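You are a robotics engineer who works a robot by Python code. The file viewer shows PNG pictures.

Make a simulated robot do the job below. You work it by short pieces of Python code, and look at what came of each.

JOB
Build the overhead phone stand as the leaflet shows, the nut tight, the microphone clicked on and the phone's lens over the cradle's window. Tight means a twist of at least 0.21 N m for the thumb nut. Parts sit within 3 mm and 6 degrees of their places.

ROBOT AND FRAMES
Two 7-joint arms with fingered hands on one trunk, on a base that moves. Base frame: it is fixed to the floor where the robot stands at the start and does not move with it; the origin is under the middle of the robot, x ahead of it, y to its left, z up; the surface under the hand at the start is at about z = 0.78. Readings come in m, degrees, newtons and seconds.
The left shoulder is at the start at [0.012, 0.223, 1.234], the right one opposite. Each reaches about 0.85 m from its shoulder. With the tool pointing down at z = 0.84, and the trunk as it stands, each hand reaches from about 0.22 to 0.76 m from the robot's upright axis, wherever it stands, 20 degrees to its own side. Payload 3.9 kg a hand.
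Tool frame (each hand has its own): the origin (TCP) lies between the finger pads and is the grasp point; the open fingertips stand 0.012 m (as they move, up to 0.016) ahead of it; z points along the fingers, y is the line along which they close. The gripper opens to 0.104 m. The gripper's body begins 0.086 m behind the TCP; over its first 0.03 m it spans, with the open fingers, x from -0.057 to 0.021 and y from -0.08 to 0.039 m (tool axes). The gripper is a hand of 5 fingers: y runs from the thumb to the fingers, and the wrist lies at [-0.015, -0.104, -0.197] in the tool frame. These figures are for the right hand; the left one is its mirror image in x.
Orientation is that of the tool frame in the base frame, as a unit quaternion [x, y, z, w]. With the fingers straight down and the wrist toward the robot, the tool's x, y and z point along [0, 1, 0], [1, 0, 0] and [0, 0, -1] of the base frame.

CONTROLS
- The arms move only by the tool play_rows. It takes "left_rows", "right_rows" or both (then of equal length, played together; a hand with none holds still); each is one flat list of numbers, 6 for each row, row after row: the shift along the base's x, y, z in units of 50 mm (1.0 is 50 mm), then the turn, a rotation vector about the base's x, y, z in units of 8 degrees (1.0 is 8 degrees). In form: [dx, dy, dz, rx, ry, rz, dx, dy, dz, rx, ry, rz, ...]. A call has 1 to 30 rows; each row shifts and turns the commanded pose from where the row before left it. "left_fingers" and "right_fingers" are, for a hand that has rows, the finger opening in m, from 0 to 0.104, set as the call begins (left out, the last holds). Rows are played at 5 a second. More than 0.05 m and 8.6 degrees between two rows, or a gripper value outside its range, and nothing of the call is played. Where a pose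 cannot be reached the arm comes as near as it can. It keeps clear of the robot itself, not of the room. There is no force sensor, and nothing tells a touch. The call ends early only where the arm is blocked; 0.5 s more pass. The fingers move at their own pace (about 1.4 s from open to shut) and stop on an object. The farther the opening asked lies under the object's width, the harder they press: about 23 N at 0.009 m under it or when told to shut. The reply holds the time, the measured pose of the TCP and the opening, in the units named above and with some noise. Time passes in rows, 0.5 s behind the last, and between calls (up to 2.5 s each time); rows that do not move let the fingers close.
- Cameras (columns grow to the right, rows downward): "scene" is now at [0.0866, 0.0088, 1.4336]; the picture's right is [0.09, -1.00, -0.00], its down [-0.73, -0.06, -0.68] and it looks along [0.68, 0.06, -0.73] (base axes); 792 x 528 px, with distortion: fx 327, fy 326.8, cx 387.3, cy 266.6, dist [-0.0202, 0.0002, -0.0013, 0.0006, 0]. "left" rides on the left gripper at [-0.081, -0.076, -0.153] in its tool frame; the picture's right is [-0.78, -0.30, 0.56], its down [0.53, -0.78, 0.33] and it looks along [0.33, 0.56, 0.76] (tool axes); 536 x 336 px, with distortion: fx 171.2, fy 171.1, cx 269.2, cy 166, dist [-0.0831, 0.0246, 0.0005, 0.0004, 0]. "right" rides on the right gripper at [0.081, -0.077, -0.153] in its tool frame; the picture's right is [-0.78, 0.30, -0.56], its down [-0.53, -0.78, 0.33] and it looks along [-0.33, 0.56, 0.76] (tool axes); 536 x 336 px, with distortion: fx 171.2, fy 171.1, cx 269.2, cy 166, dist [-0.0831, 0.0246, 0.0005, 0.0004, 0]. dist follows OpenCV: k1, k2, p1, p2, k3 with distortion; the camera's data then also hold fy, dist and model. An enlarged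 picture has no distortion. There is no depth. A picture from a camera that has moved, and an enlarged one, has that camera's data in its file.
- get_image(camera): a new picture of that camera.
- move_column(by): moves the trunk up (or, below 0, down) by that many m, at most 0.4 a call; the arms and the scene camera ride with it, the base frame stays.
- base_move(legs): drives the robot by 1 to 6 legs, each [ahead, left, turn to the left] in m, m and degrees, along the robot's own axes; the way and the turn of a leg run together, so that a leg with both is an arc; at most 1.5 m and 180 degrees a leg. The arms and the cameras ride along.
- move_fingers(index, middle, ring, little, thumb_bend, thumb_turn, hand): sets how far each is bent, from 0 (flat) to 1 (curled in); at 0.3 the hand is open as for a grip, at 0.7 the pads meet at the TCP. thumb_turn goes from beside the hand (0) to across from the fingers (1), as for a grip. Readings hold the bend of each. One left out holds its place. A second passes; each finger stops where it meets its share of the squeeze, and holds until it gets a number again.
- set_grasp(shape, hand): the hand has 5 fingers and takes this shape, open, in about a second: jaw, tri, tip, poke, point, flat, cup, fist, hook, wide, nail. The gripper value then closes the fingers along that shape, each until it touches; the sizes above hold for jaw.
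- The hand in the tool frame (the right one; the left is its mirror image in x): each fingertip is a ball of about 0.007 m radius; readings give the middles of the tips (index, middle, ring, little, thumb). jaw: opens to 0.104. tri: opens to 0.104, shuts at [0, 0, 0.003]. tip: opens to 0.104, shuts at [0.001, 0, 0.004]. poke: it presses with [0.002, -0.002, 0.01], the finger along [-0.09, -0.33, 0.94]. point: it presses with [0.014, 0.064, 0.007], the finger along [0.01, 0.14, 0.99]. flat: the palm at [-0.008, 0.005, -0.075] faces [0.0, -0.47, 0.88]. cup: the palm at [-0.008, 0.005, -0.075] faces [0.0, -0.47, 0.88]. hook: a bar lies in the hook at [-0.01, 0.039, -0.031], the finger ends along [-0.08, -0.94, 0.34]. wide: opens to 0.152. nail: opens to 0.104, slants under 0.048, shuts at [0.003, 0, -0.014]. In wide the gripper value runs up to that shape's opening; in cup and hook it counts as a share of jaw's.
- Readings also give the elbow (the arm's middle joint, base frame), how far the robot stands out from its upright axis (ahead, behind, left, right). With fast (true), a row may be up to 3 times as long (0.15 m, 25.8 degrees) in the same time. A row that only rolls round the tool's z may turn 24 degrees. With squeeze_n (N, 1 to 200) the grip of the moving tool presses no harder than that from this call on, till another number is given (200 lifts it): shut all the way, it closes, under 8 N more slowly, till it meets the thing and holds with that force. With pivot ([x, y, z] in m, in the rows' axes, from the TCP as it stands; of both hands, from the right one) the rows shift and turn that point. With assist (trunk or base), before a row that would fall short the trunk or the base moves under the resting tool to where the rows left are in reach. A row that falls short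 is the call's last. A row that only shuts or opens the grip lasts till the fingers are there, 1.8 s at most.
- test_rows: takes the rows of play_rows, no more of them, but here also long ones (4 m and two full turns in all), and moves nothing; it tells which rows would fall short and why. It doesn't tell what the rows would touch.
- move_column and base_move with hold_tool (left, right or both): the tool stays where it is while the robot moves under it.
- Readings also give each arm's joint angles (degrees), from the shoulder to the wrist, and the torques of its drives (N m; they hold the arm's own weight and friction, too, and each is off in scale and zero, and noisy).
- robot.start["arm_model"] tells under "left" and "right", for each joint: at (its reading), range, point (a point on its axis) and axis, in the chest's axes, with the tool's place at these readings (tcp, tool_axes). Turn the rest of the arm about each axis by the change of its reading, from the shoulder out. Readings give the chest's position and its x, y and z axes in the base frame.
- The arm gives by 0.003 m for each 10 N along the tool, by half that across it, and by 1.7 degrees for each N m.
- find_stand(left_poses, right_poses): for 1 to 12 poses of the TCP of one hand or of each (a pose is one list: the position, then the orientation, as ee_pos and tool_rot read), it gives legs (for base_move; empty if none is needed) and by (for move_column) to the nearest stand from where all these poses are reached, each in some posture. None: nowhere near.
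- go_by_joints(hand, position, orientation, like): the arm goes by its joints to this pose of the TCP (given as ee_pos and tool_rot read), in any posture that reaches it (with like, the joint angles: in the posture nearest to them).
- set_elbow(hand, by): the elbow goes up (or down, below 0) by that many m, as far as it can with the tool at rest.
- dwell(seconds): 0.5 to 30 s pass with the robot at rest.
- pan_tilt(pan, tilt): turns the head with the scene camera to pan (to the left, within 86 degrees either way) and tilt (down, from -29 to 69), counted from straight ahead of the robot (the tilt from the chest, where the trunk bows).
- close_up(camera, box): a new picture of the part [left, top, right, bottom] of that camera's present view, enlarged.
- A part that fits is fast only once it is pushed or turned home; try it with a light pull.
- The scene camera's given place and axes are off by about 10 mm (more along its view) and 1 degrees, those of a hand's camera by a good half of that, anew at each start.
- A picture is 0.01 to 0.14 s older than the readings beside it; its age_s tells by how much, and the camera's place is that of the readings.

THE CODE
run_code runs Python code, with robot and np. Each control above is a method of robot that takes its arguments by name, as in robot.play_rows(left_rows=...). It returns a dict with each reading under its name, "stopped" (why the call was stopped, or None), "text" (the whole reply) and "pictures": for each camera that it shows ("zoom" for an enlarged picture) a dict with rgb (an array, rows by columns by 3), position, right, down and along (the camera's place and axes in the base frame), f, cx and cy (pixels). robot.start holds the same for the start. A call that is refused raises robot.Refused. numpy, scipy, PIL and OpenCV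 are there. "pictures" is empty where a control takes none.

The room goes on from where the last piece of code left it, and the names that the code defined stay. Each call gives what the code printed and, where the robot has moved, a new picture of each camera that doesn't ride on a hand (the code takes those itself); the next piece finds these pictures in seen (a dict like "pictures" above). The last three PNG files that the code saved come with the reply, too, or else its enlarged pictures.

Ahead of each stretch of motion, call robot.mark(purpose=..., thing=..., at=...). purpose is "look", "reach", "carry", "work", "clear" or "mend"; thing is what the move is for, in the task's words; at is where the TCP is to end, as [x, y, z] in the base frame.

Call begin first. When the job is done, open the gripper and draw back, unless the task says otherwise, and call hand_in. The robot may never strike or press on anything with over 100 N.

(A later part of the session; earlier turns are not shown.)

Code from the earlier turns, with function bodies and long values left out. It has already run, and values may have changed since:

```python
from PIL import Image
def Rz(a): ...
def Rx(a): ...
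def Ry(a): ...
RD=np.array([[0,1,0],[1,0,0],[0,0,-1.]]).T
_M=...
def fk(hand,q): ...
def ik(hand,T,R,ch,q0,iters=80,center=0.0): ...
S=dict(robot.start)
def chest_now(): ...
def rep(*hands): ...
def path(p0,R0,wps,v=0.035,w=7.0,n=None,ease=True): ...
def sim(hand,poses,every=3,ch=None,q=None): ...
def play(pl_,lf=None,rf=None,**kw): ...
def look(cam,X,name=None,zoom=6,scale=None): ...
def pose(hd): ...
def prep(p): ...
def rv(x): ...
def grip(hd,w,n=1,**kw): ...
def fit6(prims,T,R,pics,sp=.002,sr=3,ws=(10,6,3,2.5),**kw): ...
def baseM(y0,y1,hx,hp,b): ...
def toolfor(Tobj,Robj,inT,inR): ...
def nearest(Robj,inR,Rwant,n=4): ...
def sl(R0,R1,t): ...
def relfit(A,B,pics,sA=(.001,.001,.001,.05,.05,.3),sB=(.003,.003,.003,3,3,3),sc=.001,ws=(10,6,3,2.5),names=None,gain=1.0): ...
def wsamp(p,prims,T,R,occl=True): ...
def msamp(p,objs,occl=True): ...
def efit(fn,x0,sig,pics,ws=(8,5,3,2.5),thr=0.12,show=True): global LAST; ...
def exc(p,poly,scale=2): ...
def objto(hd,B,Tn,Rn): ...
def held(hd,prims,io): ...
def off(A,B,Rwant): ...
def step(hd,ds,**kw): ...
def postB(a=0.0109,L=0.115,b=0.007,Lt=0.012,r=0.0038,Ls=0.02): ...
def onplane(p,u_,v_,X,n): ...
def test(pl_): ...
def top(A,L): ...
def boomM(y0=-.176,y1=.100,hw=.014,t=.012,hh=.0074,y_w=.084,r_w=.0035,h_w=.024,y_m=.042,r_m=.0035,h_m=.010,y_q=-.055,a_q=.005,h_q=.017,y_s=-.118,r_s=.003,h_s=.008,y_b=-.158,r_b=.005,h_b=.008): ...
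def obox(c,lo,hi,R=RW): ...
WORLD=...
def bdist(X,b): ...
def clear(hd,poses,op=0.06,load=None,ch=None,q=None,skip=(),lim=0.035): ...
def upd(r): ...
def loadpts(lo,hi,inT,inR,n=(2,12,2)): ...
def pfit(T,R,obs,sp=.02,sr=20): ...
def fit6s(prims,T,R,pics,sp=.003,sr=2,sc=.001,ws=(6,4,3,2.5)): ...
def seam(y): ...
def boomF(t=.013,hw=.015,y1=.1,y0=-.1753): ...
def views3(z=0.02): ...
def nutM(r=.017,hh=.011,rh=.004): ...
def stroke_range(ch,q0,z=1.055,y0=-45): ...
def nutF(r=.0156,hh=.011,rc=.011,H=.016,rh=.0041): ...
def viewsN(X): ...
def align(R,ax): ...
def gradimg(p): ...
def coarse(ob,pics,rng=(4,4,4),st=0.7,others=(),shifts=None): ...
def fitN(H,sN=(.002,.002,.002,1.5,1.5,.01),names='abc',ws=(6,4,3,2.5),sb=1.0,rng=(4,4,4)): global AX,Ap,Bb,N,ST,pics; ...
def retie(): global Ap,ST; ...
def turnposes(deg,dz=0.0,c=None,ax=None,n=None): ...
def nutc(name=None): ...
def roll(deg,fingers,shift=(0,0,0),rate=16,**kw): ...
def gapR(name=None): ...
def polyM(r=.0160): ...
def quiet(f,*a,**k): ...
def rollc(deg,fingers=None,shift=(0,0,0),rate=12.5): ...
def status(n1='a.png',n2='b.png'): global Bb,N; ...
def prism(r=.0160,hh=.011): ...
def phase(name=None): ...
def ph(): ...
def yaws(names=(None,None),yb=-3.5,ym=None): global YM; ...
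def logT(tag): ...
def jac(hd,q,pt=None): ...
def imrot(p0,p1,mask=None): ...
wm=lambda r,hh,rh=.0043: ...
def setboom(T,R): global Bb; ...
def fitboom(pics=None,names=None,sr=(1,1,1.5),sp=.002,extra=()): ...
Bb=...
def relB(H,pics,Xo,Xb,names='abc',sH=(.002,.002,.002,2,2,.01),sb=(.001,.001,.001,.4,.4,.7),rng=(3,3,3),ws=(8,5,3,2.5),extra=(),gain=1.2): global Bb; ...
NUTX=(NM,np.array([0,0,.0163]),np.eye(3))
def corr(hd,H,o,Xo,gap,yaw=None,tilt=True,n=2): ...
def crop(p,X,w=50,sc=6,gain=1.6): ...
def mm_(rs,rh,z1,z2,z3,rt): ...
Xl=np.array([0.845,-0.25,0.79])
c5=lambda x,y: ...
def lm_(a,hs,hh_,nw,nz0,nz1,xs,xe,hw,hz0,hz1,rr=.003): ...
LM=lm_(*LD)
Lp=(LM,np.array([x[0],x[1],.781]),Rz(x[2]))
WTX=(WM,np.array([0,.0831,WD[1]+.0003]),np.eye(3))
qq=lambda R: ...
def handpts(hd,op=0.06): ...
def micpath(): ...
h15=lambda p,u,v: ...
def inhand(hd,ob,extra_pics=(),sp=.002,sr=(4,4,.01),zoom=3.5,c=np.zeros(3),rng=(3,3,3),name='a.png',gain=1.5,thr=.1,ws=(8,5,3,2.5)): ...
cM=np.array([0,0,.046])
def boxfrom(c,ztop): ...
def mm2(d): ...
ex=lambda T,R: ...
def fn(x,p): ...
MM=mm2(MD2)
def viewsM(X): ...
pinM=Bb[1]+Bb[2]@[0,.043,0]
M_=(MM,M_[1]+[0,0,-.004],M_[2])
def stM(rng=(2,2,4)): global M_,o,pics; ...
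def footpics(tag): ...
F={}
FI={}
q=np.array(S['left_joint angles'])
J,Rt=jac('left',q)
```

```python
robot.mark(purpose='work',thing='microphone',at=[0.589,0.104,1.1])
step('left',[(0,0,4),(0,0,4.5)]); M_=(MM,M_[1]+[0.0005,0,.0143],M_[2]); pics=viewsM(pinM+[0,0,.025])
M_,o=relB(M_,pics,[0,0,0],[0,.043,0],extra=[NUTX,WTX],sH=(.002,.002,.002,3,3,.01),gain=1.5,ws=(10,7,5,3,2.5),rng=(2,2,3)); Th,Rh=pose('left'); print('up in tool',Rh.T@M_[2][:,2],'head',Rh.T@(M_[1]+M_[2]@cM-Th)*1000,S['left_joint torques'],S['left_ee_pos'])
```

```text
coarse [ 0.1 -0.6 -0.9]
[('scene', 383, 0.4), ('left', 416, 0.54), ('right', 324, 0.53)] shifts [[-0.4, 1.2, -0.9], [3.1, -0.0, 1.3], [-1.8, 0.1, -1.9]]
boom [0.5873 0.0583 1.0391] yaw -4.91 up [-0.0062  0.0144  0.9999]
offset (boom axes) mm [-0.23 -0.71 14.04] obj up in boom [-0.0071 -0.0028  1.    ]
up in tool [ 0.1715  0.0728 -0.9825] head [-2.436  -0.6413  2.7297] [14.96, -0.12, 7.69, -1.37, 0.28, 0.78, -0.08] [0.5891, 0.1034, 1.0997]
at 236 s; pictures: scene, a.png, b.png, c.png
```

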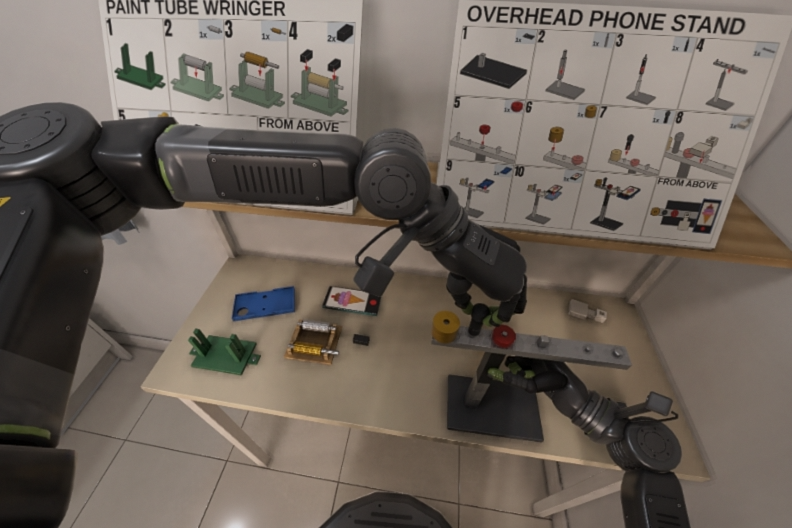

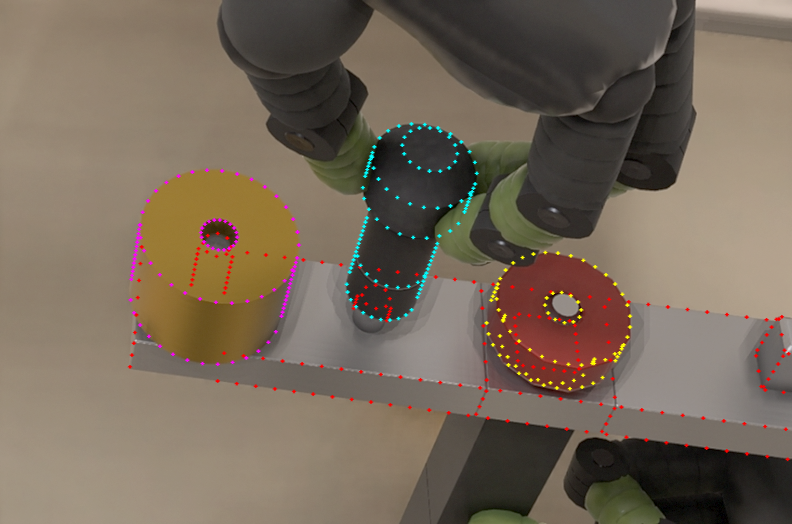

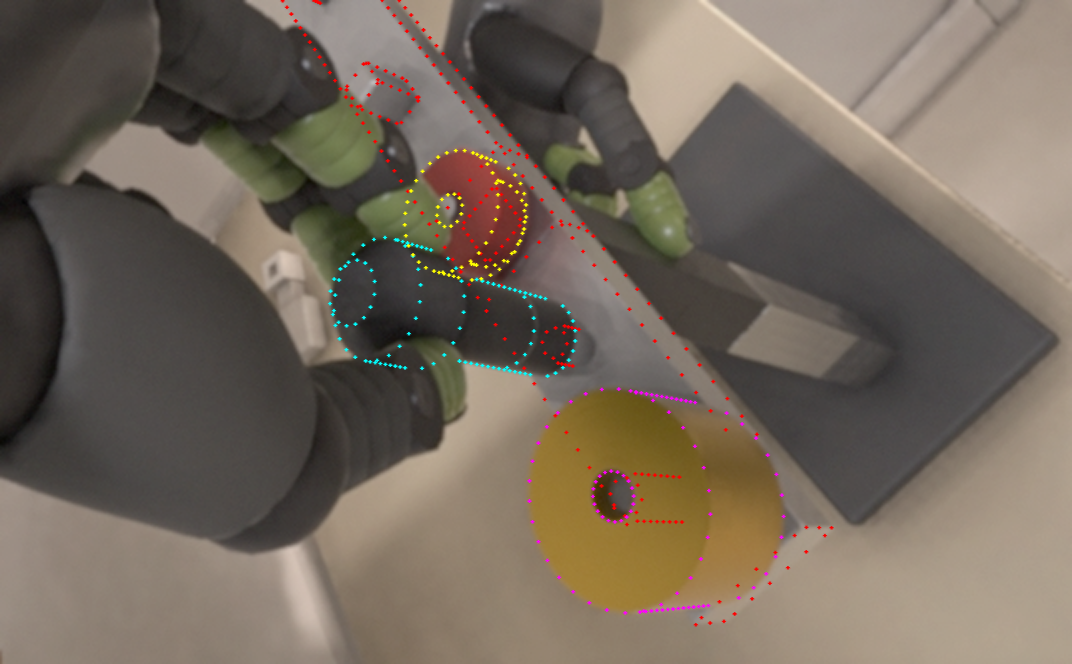

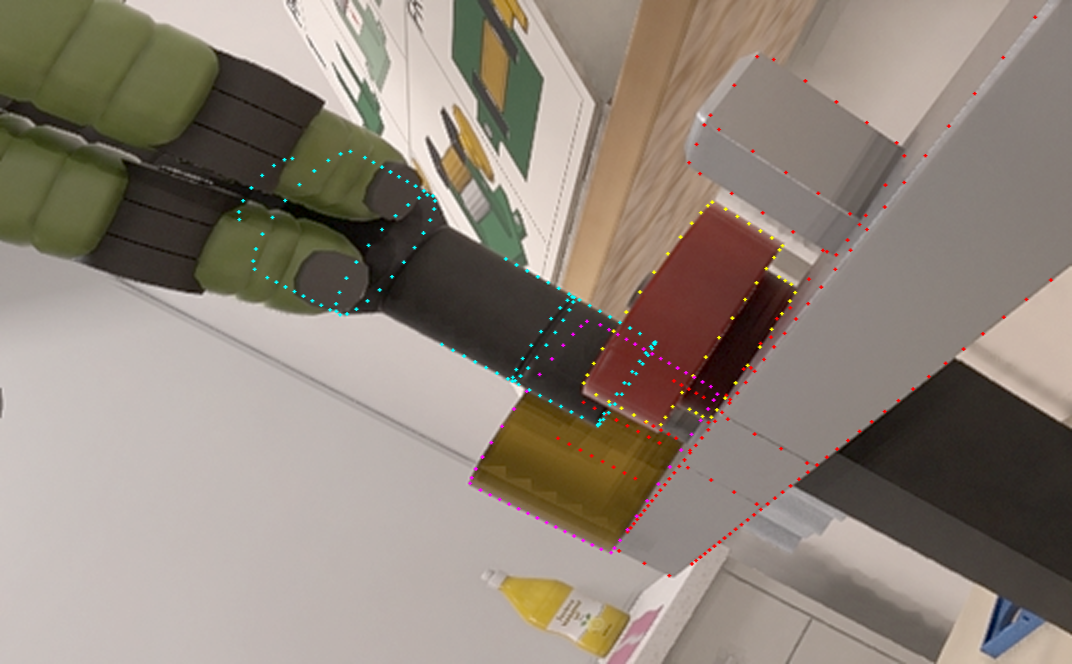

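```python
step('left',[(0.1,0.6,-2.8),(0,0,-2.7),(0,0,-3)]); M_=(MM,M_[1]+[0,.0006,-.0085],M_[2]); stM(); FI['in']=footpics('in')
if o[2]<7:
    g=o[2]; step('left',[(0,0,-4),(0,0,-4),(0,0,-3.5),(0,0,-(g+9-11.5))]); M_=(MM,M_[1]+[0,0,-g/1000],M_[2]); FI['press3']=footpics('press3'); print(g,S['left_ee_pos'],S['left_joint torques'],S['left_fingertips'])
    Image.fromarray(np.vstack([FI['in'],FI['press3']])).save('a.png')
```

```text
coarse [ 0.8  0.1 -0.5]
[('scene', 373, 0.43), ('left', 411, 0.49), ('right', 311, 0.72)] shifts [[-0.4, 1.5, -0.8], [1.5, 1.2, 0.9], [-1.7, 0.3, -2.0]]
boom [0.5872 0.0582 1.0392] yaw -4.96 up [-0.0059  0.015   0.9999]
offset (boom axes) mm [0.24 0.25 4.77] obj up in boom [-0.0005 -0.0026  1.    ]
up in tool [ 0.1761  0.0703 -0.9819] head [-0.5105  0.101   2.7954] [14.65, 0.06, 7.32, -1.19, 0.08, 1.07, -0.21] [0.5893, 0.1042, 1.0904] [[-0.0074, 0.0116, 0.0039], [0.0078, 0.012, 0.0036], [0.0247, -0.0036, -0.0646], [0.0368, -0.0064, -0.07], [0.001, -0.0169, 0.003]]
4.772627477527901 [0.5888, 0.104, 1.0856] [10.21, -1.81, 2.17, -1.27, -0.34, -0.35, -0.14] [[-0.007, 0.0113, 0.0049], [0.0094, 0.0119, 0.0025], [0.0247, -0.0036, -0.0646], [0.0368, -0.0064, -0.07], [0.0022, -0.0174, 0.0027]]
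at 238 s; pictures: scene, b.png, c.png, a.png
```

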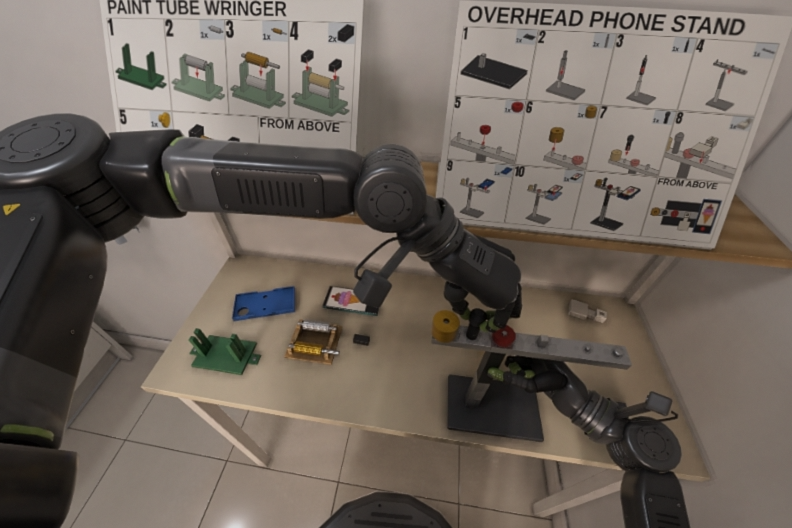

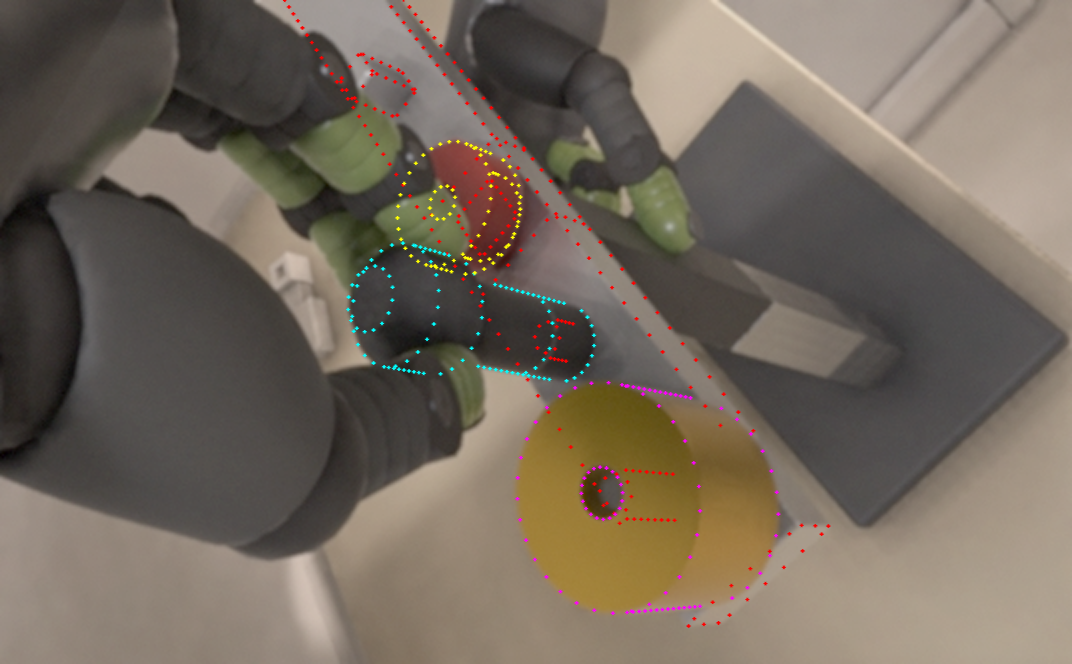

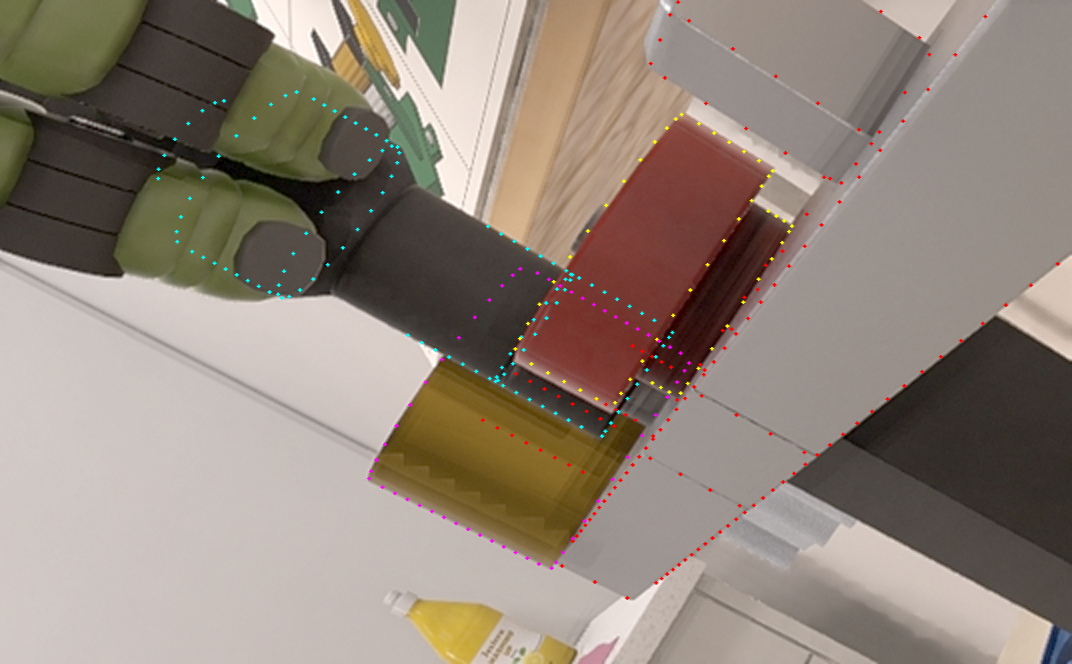

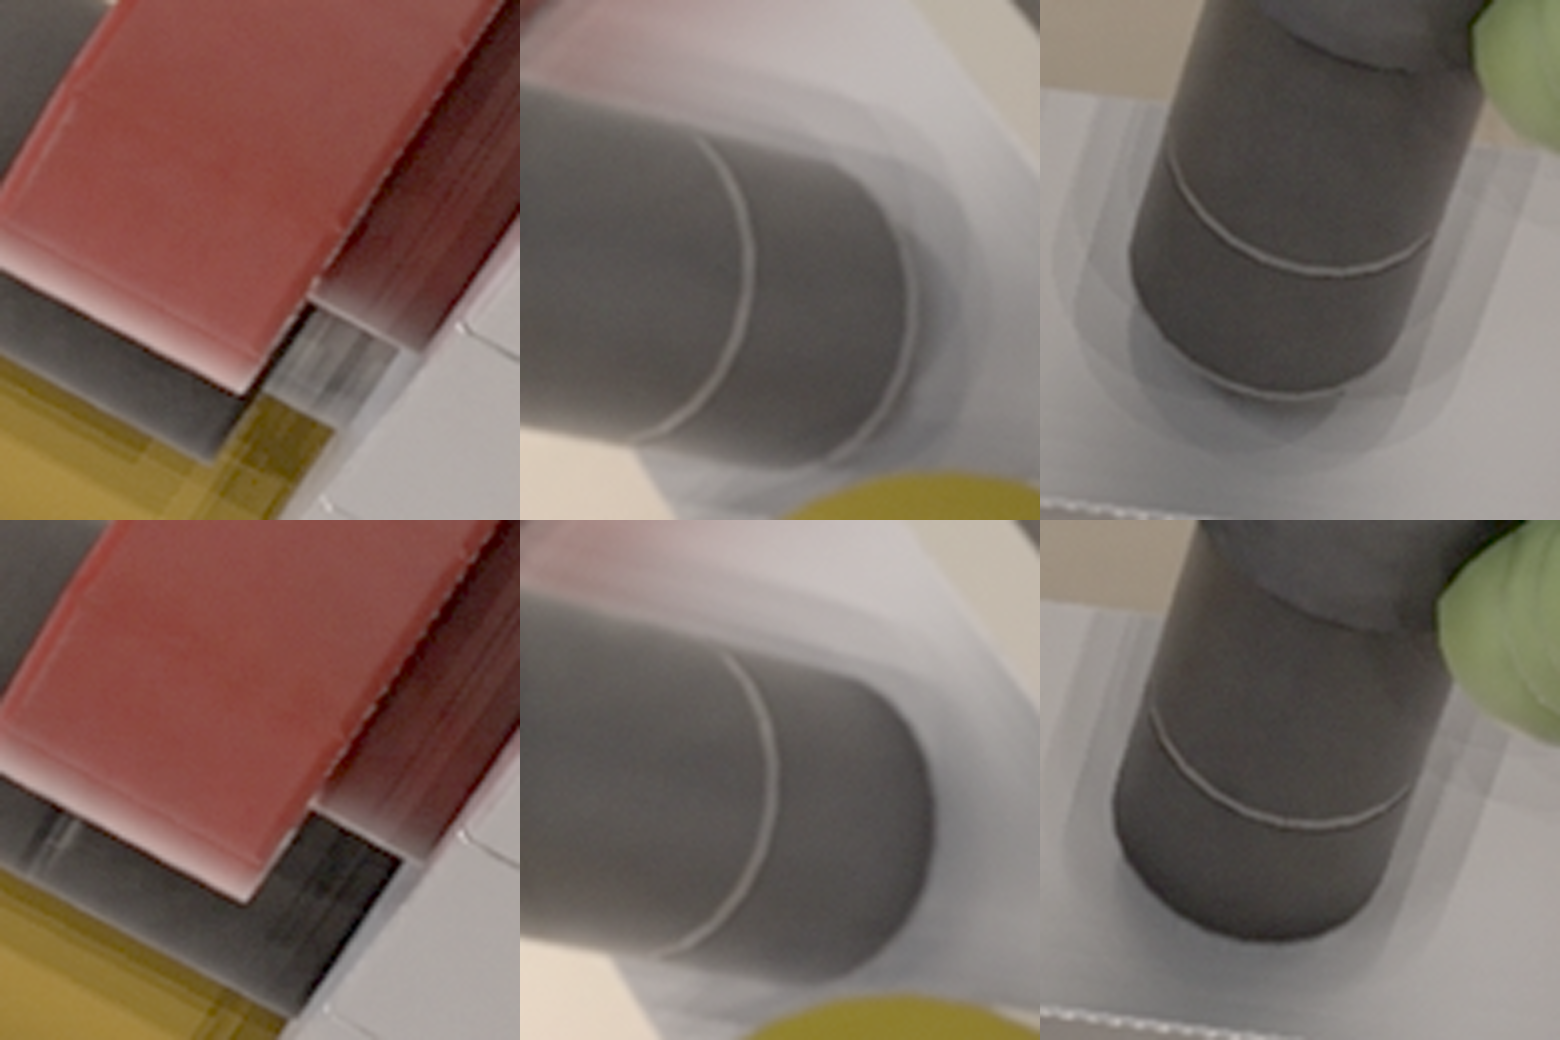

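```python
step('left',[(0,0,5),(0,0,3.5),(0,0,1.7)]); FI['pull3']=footpics('pull3'); print(S['left_ee_pos'],S['left_joint torques'],S['right_joint torques'],S['left_fingertips'])
stM(); Image.fromarray(np.vstack([FI['press3'],FI['pull3']])).save('a.png')
```

```text
[0.5883, 0.1029, 1.0879] [15.58, 0.39, 8.46, -2.62, 0.11, 1.38, -0.2] [3.33, 4.01, 1.68, 9.61, 1.11, -0.41, -0.28] [[-0.007, 0.0116, 0.0045], [0.0099, 0.0112, 0.0036], [0.0247, -0.0036, -0.0646], [0.0368, -0.0064, -0.07], [0.0022, -0.0174, 0.0027]]
coarse [ 0.1 -0.6 -0.5]
[('scene', 372, 0.45), ('left', 395, 0.54), ('right', 275, 0.61)] shifts [[0.5, 0.8, -1.1], [1.6, 0.1, 1.2], [-1.3, -1.0, -1.9]]
boom [0.5873 0.0584 1.0392] yaw -4.80 up [-0.0003  0.0135  0.9999]
offset (boom axes) mm [-0.53  0.2   0.14] obj up in boom [ 0.0017 -0.0101  0.9999]
up in tool [ 0.1846  0.0759 -0.9799] head [-0.111  -0.7955  3.4183] [15.58, 0.39, 8.46, -2.62, 0.11, 1.38, -0.2] [0.5883, 0.1029, 1.0879] [[-0.007, 0.0116, 0.0045], [0.0099, 0.0112, 0.0036], [0.0247, -0.0036, -0.0646], [0.0368, -0.0064, -0.07], [0.0022, -0.0174, 0.0027]]
at 239 s; pictures: scene, b.png, c.png, a.png
```

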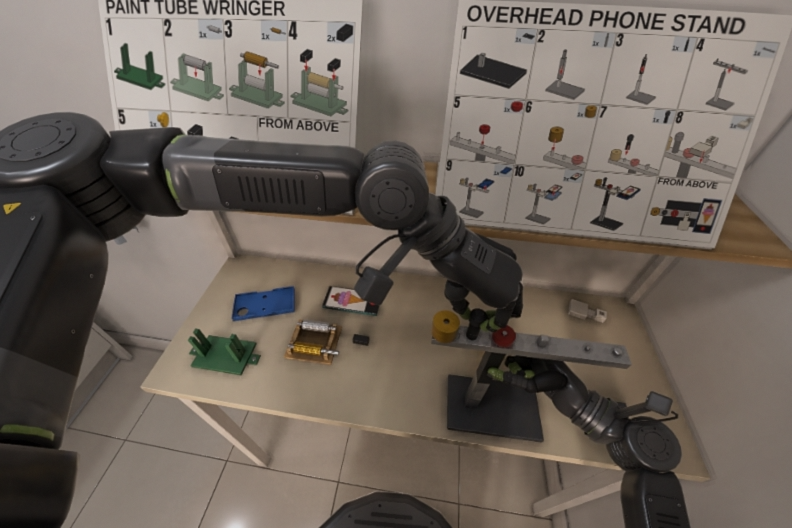

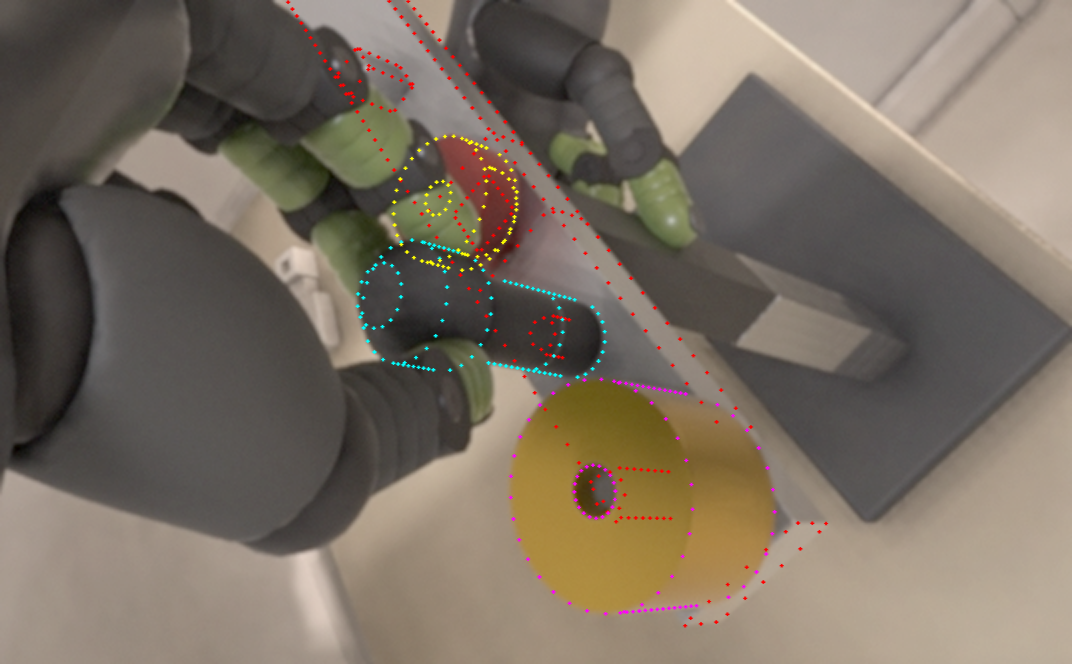

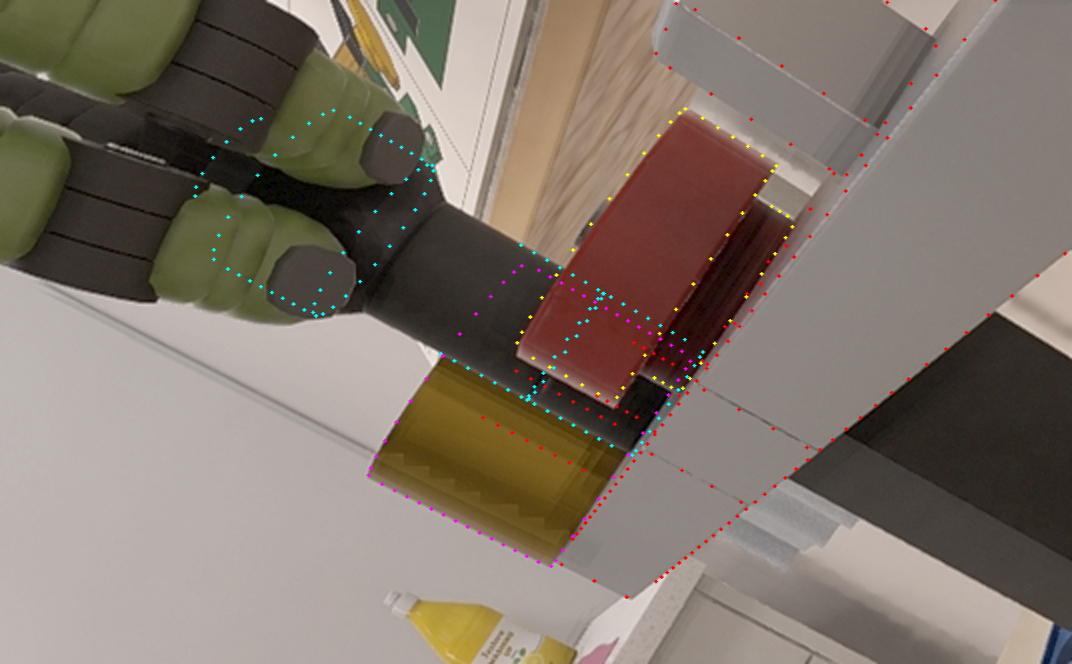

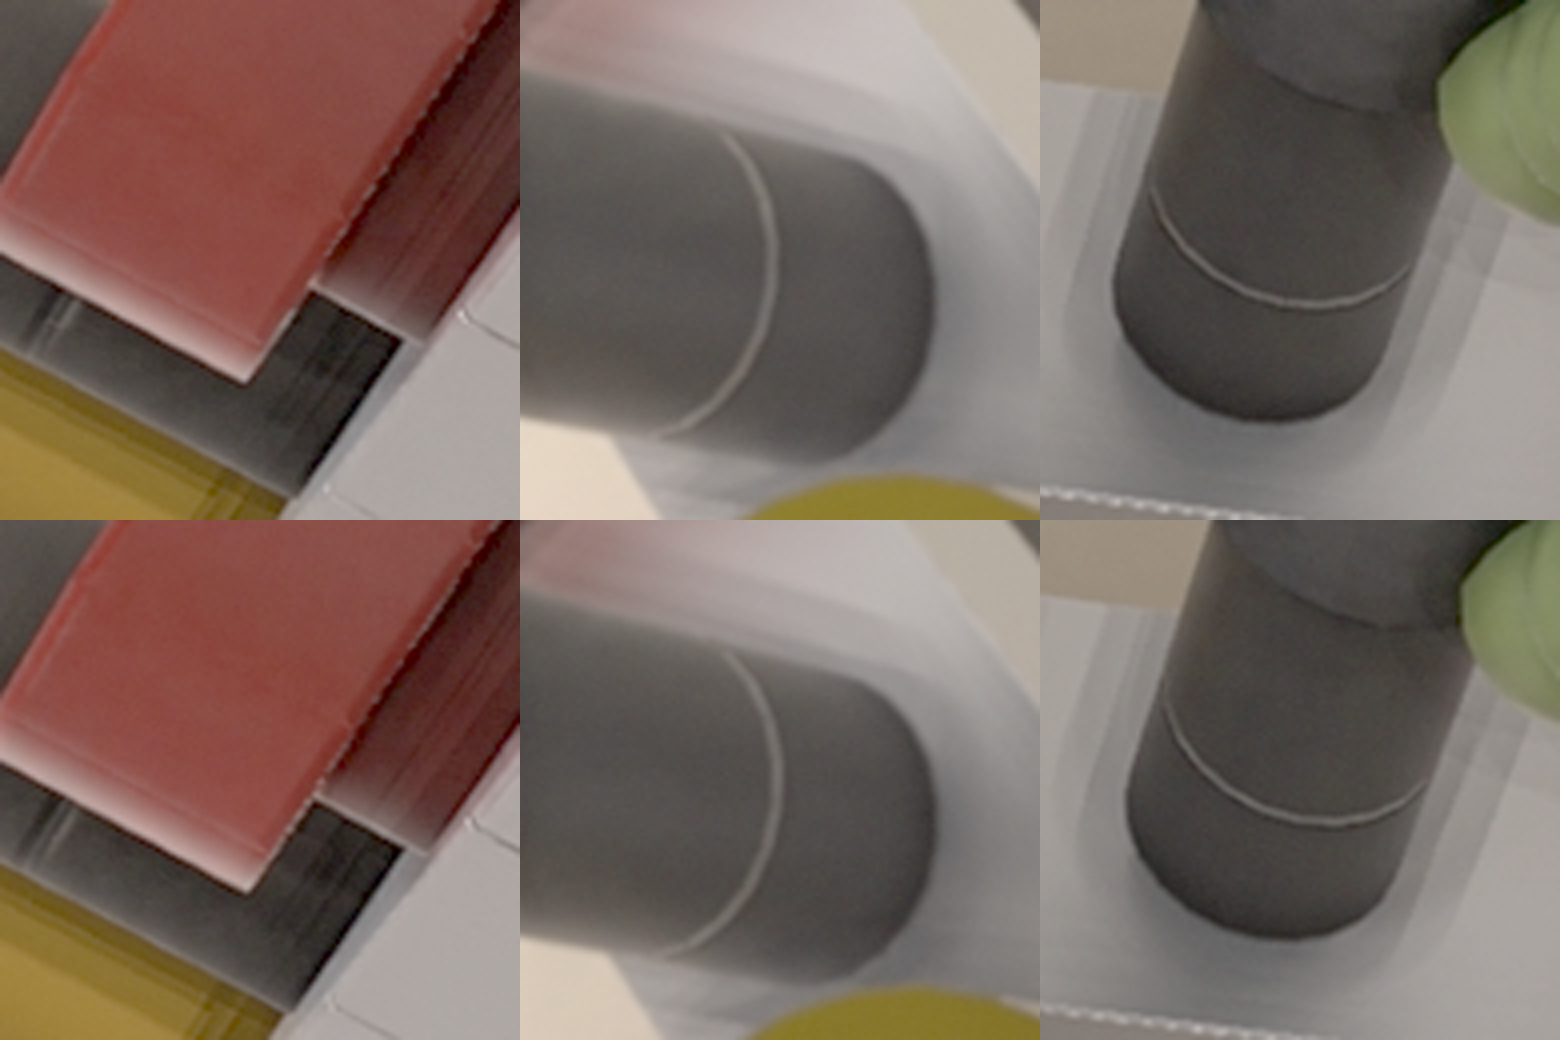

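```python
MICX=(MM,np.array([0,.043,0.]),np.eye(3))
WORLD['micon']=obox(Bb[1],[-.0114,.0316,0],[.0114,.0544,.058],Bb[2]); WORLD['weight']=obox(Bb[1],[-.019,.064,0],[.019,.102,.028],Bb[2])
pL2=look('scene',Xl,None,zoom=6); ob=coarse(Lp,[pL2],(5,5,0))
x=efit(lambda x,p:(LM,ob[1]+[x[0],x[1],0],Rz(x[2])@ob[2]),np.zeros(3),[.002,.002,1.5],[pL2],ws=(6,4,2.5),thr=.07); Lp=(LM,ob[1]+[x[0],x[1],0],Rz(x[2])@ob[2]); yL=np.degrees(np.arctan2(Lp[2][1,0],Lp[2][0,0])); print(Lp[1],yL)
gL=np.array([-.043,0,.0095]); RgL=Rz(yL+90)@RD; TgL=Lp[1]+Lp[2]@gL+[0,0,.004]+RgL[:,1]*.001; print(TgL)
def swivel(hd,q,T,R,dz,ch=None):
    ch=ch or chest_now(); q=np.array(q,float); z0=ik(hd,T,R,ch,q)[2][3][2]; rg=_M[hd]['rg']
    for it in range(200):
        t,Rt,pts,ax=fk(hd,q); J=np.vstack([np.cross(ax,t-pts).T,ax.T]); n=np.linalg.svd(J)[2][-1]
        z=lambda q:(ch[1]@fk(hd,q)[2][3]+ch[0])[2]
        if (z(q+n)-z(q))*dz<0: n=-n
        q,e,pts=ik(hd,T,R,ch,q+n)
        if (pts[3][2]-z0-dz)*np.sign(dz)>=0: break
    return q,pts[3]
Tr,Rr=pose('right')
def rpath(Tr,Rr):
    return [(Tr+[-.002,-.05,-.006],Rr),(np.array([0.575,-0.095,0.888]),Rz(-3)@Rx(55)@RD),(np.array([0.585,-0.215,0.85]),Rz(-10)@Rx(12)@RD),(np.array([0.685,-0.272,0.83]),Rz(-10)@RD),(TgL+[-.03,-.008,.028],RgL),(TgL+[0,0,.026],RgL)]
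print(Rx(90)@RD); P_=path(Tr,Rr,rpath(Tr,Rr),v=.03); q=clear('right',P_[2:],op=.06); sim('right',P_,3)
for dz in (.03,.06): print(swivel('right',q,*P_[-1],dz))
```

```text
coarse [-0.1 -0.1  0. ]
fit [('scene', 197, 0.24)] sd [0.0001 0.0001 0.1943]
[ 0.828  -0.2823  0.781 ] -111.39393600340763
[ 0.8446 -0.2426  0.7945]
[[ 0.  1.  0.]
 [ 0.  0.  1.]
 [ 1.  0. -0.]]
right 22 rows; end q [ 35.  30. -11.  62.  19. -60.  19.] elbow [ 0.44 -0.18  1.01] ikerr 0.0002 | {'doorframe/elbow': (0.018, 13), 'boom/cam': (0.03, 11), 'bars/thumbtip': (0.031, 14), 'table/tip': (0.025, 21), 'table/thumbtip': (0.027, 21), 'shelf/wrist': (0.022, 19), 'back/tip': (0.022, 21), 'back/dip': (0.015, 21), 'back/pip': (0.008, 21), 'back/pipM': (0.012, 21), 'back/mcp': (0.026, 21), 'boom/forearm': (0.032, 21)}
0 [0.591 0.038 0.964] [-18.  14.  16. 113. 103. -61.   9.] err 0.0 elbow [ 0.18 -0.1   0.93] wrist [ 0.48 -0.16  0.95]
3 [ 0.584 -0.035  0.938] [-19.  22.  23. 110. 103. -65.   6.] err 0.0 elbow [ 0.18 -0.15  0.94] wrist [ 0.47 -0.23  0.97]
6 [ 0.575 -0.089  0.891] [-23.  29.  26. 110.  92. -64.   1.] err 0.0 elbow [ 0.17 -0.19  0.97] wrist [ 0.46 -0.26  0.99]
9 [ 0.577 -0.148  0.869] [-26.  35.  27. 113.  76. -61.   6.] err 0.0 elbow [ 0.16 -0.22  0.99] wrist [ 0.46 -0.27  1.02]
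12 [ 0.583 -0.204  0.853] [-26.  40.  25. 116.  55. -61.  12.] err 0.0 elbow [ 0.17 -0.24  1.  ] wrist [ 0.47 -0.26  1.04]
15 [ 0.635 -0.258  0.836] [-14.  45.  16. 105.  44. -60.  12.] err 0.0 elbow [ 0.23 -0.26  1.01] wrist [ 0.53 -0.27  1.03]
18 [ 0.725 -0.269  0.827] [  9.  42.   0.  89.  33. -62.  15.] err 0.0 elbow [ 0.32 -0.24  1.  ] wrist [ 0.62 -0.26  1.02]
21 [ 0.813 -0.251  0.823] [ 28.  33.  -8.  71.  21. -62.  20.] err 0.0 elbow [ 0.41 -0.2   1.  ] wrist [ 0.71 -0.23  1.02]
23 [ 0.845 -0.243  0.82 ] [ 35.  30. -11.  62.  19. -60.  19.] err 0.0 elbow [ 0.44 -0.18  1.01] wrist [ 0.74 -0.22  1.02]
(array([ 38.9181,  38.7812, -30.0656,  62.1771,  29.7898, -55.3805,  30.0709]), array([ 0.4394, -0.2194,  1.0389]))
(array([ 44.8995,  44.4321, -46.68  ,  62.1796,  37.2216, -51.0761,  38.1686]), array([ 0.4438, -0.241 ,  1.0683]))
at 239 s; pictures: 1132_zoom.png
```

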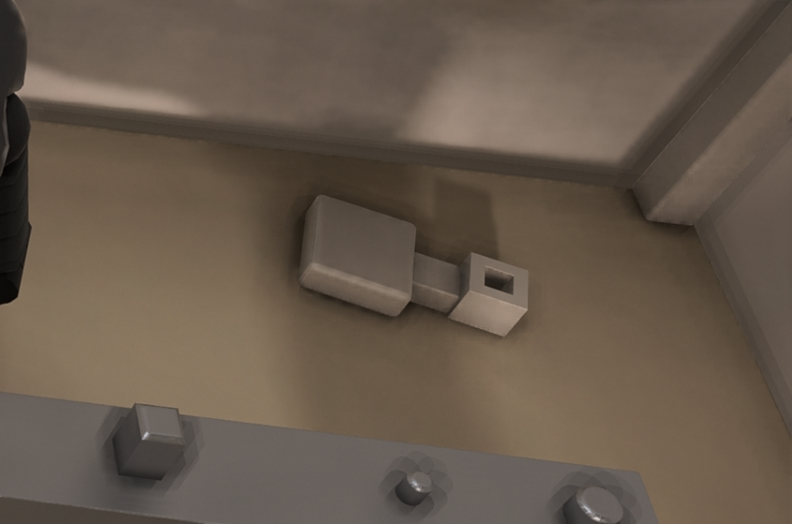

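```python
WORLD['pillar']=obox([0.885,-0.385,0],[-.02,-.03,.78],[.02,.02,1.1]); WORLD['baseplate']=obox([0.5853,0.06,0],[-.055,-.135,.78],[.055,.045,.795],Rz(-3.45))
def Rp(yaw,pitch,roll=0): return Rz(yaw)@Ry(-pitch)@Rx(roll)@RD
cands={'A':[(Tr+[-.002,-.05,-.008],Rr),(np.array([0.61,-0.095,0.885]),Rp(-3,8,58)),(np.array([0.67,-0.2,0.845]),Rp(-8,22,22)),(np.array([0.755,-0.262,0.828]),Rp(-12,12,3)),(TgL+[-.03,-.006,.028],Rp(yL+90,3)),(TgL+[0,0,.026],RgL)],
'B':[(Tr+[-.002,-.05,-.008],Rr),(np.array([0.62,-0.085,0.88]),Rp(-3,12,60)),(np.array([0.70,-0.19,0.84]),Rp(-8,25,25)),(np.array([0.78,-0.25,0.826]),Rp(-14,12,6)),(TgL+[-.02,-.003,.027],Rp(yL+90,2,1)),(TgL+[0,0,.026],RgL)]}
for k,w_ in cands.items():
    P_=path(Tr,Rr,w_,v=.03); print(k); q=clear('right',P_[2:],op=.06,lim=.045); sim('right',P_,4)
```

```text
A
right 19 rows; end q [ 34.  22.   3.  62.  11. -62.  10.] elbow [ 0.45 -0.15  0.99] ikerr 0.0001 | {'boom/palm': (0.045, 0), 'boom/cam': (0.038, 0), 'bars/thumbtip': (0.032, 10), 'table/thumbtip': (0.027, 17), 'table/tip': (0.026, 18), 'shelf/wrist': (0.025, 18), 'back/pip': (0.008, 18), 'back/pipM': (0.012, 18), 'table/dip': (0.04, 18), 'boom/forearm': (0.014, 18), 'leaflets/wrist': (0.042, 18), 'back/tip': (0.022, 18), 'back/dip': (0.015, 18), 'back/mcp': (0.026, 18), 'shelf/forearm': (0.04, 18), 'back/curl': (0.044, 18)}
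0 [0.59  0.038 0.963] [-18.  14.  16. 113. 103. -61.   9.] err 0.0 elbow [ 0.18 -0.1   0.93] wrist [ 0.48 -0.16  0.95]
4 [ 0.597 -0.054  0.918] [-17.  22.  24. 105. 102. -65.  -2.] err 0.0 elbow [ 0.19 -0.15  0.94] wrist [ 0.48 -0.24  0.96]
8 [ 0.623 -0.127  0.87 ] [-17.  27.  26. 103.  88. -58. -13.] err 0.0 elbow [ 0.19 -0.18  0.95] wrist [ 0.48 -0.27  0.97]
12 [ 0.667 -0.197  0.846] [-14.  26.  24. 103.  67. -45. -18.] err 0.0 elbow [ 0.21 -0.17  0.95] wrist [ 0.49 -0.26  0.97]
16 [ 0.758 -0.262  0.828] [  9.  29.  13.  88.  29. -53.   0.] err 0.0 elbow [ 0.32 -0.18  0.95] wrist [ 0.61 -0.26  1.  ]
20 [ 0.845 -0.243  0.82 ] [ 34.  22.   3.  62.  11. -62.  10.] err 0.0 elbow [ 0.45 -0.15  0.99] wrist [ 0.74 -0.22  1.02]
B
right 18 rows; end q [ 34.  22.   3.  62.  10. -62.   9.] elbow [ 0.45 -0.14  0.99] ikerr 0.0001 | {'boom/cam': (0.039, 0), 'table/thumbtip': (0.025, 13), 'bars/thumbtip': (0.044, 9), 'table/tip': (0.025, 17), 'shelf/wrist': (0.025, 17), 'back/pip': (0.008, 17), 'back/pipM': (0.012, 17), 'table/dip': (0.04, 17), 'boom/forearm': (0.013, 17), 'leaflets/wrist': (0.042, 17), 'back/tip': (0.022, 17), 'back/dip': (0.015, 17), 'back/mcp': (0.026, 17), 'shelf/forearm': (0.04, 17), 'back/curl': (0.044, 17)}
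0 [0.59  0.038 0.964] [-18.  14.  16. 113. 103. -61.   9.] err 0.0 elbow [ 0.18 -0.1   0.93] wrist [ 0.48 -0.16  0.95]
4 [ 0.602 -0.05   0.913] [-16.  21.  23. 104. 102. -65.  -6.] err 0.0 elbow [ 0.19 -0.14  0.94] wrist [ 0.48 -0.24  0.94]
8 [ 0.642 -0.122  0.863] [-14.  24.  25.  99.  89. -57. -20.] err 0.0 elbow [ 0.21 -0.16  0.94] wrist [ 0.49 -0.26  0.95]
12 [ 0.705 -0.195  0.839] [ -7.  24.  22.  96.  67. -43. -22.] err 0.0 elbow [ 0.24 -0.16  0.94] wrist [ 0.53 -0.26  0.96]
16 [ 0.793 -0.249  0.824] [ 17.  25.  10.  81.  23. -56.   3.] err 0.0001 elbow [ 0.37 -0.16  0.96] wrist [ 0.66 -0.24  1.  ]
19 [ 0.845 -0.243  0.82 ] [ 34.  22.   3.  62.  10. -62.   9.] err 0.0 elbow [ 0.45 -0.14  0.99] wrist [ 0.74 -0.22  1.02]
at 239 s; pictures: none, as the robot has not moved
```

```python
robot.mark(purpose='clear',thing='microphone',at=[0.62,0.33,1.03])
rr=[[0]*6,[0]*6,[0,0,0,0,0,1.4/8]]; ll=[[0,0,-1.5/50,0,0,0],[0]*6,[0,0,6/50,0,0,0]]
r=upd(robot.play_rows(left_rows=[float(a) for q in ll for a in q],right_rows=[float(a) for q in rr for a in q],left_fingers=0.044)); rep('left','right')
Tr,Rr=pose('right'); Tl,Rl=pose('left')
wR=[(Tr+[-.002,-.05,-.008],Rr),(np.array([0.60,-0.095,0.885]),Rp(-3,6,58)),(np.array([0.65,-0.205,0.847]),Rp(-8,16,19)),(np.array([0.735,-0.264,0.83]),Rp(-12,9,2)),(np.array([0.795,-0.256,0.824]),Rp(-18,3))]
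PR_=[(Tr,Rr)]*2+path(Tr,Rr,wR,v=.03)
wL=[(Tl+[0,0.002,.035],Rl),(np.array([0.585,0.19,1.135]),sl(Rl,Rz(-80)@RD,.6)),(np.array([0.61,0.33,1.03]),Rz(-50)@RD)]
PL_=path(Tl,Rl,wL,n=len(PR_)); print(len(PL_),len(PR_))
clear('right',PR_[4:],op=.06,lim=.04); clear('left',PL_[1:],op=.044,lim=.03); test({'left':PL_,'right':PR_})
pics=[look('scene',pinM+[0,-.03,.012],'a.png',zoom=5)]; fitboom(pics,extra=[])
```

```text
left [0.5907 0.1034 1.0944] y [-0.334 -0.939  0.08 ] z [ 0.151 -0.137 -0.979] open 0.0396 q [101.1, 21.4, -93.0, 108.7, 108.9, -45.7, -29.7] elb [0.5737, 0.5246, 1.2879]
right [0.5907 0.0549 0.9648] y [ 1.    -0.002 -0.   ] z [0.002 1.    0.008] open 0.0127 q [-17.1, 13.0, 13.8, 113.5, 101.9, -60.3, 9.9] elb [0.1836, -0.0958, 0.9282]
t 240.4 stopped None base [0.2529, 0.2001, 0.1] out [0.401, 0.336, 0.381, 0.4]
22 22
right 18 rows; end q [ 22.  29.   3.  77.  19. -62.  10.] elbow [ 0.39 -0.18  0.97] ikerr 0.0001 | {'boom/cam': (0.035, 11), 'bars/thumbtip': (0.032, 11), 'table/thumbtip': (0.029, 17), 'table/tip': (0.031, 17), 'shelf/wrist': (0.032, 17)}
left 21 rows; end q [ 108.   59. -112.  133.   74.  -46.   30.] elbow [0.44 0.7  1.28] ikerr 0.0001 | {'micon/tip': (0.019, 0), 'micon/thumbtip': (0.021, 0)}
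in reach
boom [0.5864 0.0592 1.039 ] yaw -4.11 up [-0.0076  0.0036  1.    ] [('scene', 190, 0.31)]
at 240 s; pictures: scene, a.png
```

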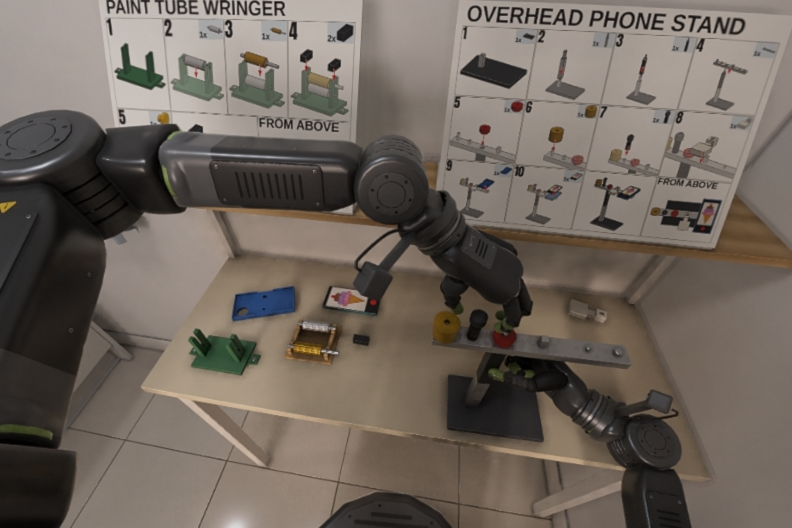

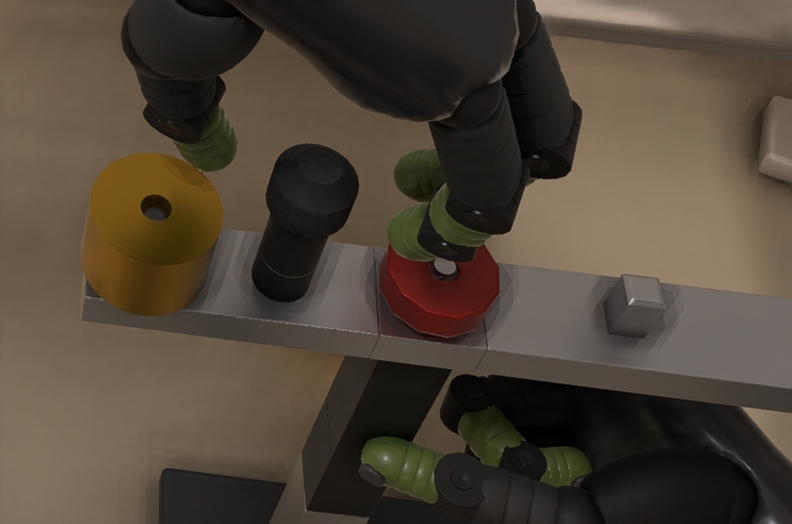

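```python
wL=[(Tl+[0,0.002,.035],Rl),(np.array([0.587,0.19,1.13]),sl(Rl,Rz(-80)@RD,.6)),(np.array([0.625,0.29,1.03]),Rz(-55)@RD)]
PL_=path(Tl,Rl,wL,n=len(PR_)); clear('left',PL_[1:],op=.044,lim=.03)
robot.mark(purpose='reach',thing='lamp',at=[float(a) for a in TgL])
play({'left':PL_,'right':PR_},rf=0.06); rep('left','right')
fitboom(names=['a.png'],sr=(1.5,1.5,1.5),sp=.004); p1=look('right',Lp[1]+Lp[2]@[-.03,0,.01],'b.png',zoom=2.2)
```

```text
left 21 rows; end q [ 107.   50. -111.  127.   77.  -43.   29.] elbow [0.48 0.66 1.29] ikerr 0.0001 | {'micon/tip': (0.018, 0), 'micon/thumbtip': (0.02, 0)}
left [0.6235 0.2883 1.0274] y [ 0.572 -0.82  -0.001] z [-0.002  0.    -1.   ] open 0.0445 q [107.7, 50.1, -111.9, 128.2, 75.5, -42.9, 30.0] elb [0.4832, 0.6611, 1.2941]
right [ 0.7928 -0.2588  0.8225] y [ 0.951 -0.305  0.046] z [ 0.042 -0.018 -0.999] open 0.0594 q [21.5, 29.0, 3.0, 77.2, 19.5, -61.9, 9.8] elb [0.3872, -0.1821, 0.9737]
t 245.9 stopped None base [0.2529, 0.2001, 0.1] out [0.606, 0.335, 0.534, 0.525]
boom [0.5892 0.0591 1.0389] yaw -4.38 up [-0.0063 -0.0076  1.    ] [('scene', 233, 0.32)]
at 246 s; pictures: scene, a.png, b.png
```

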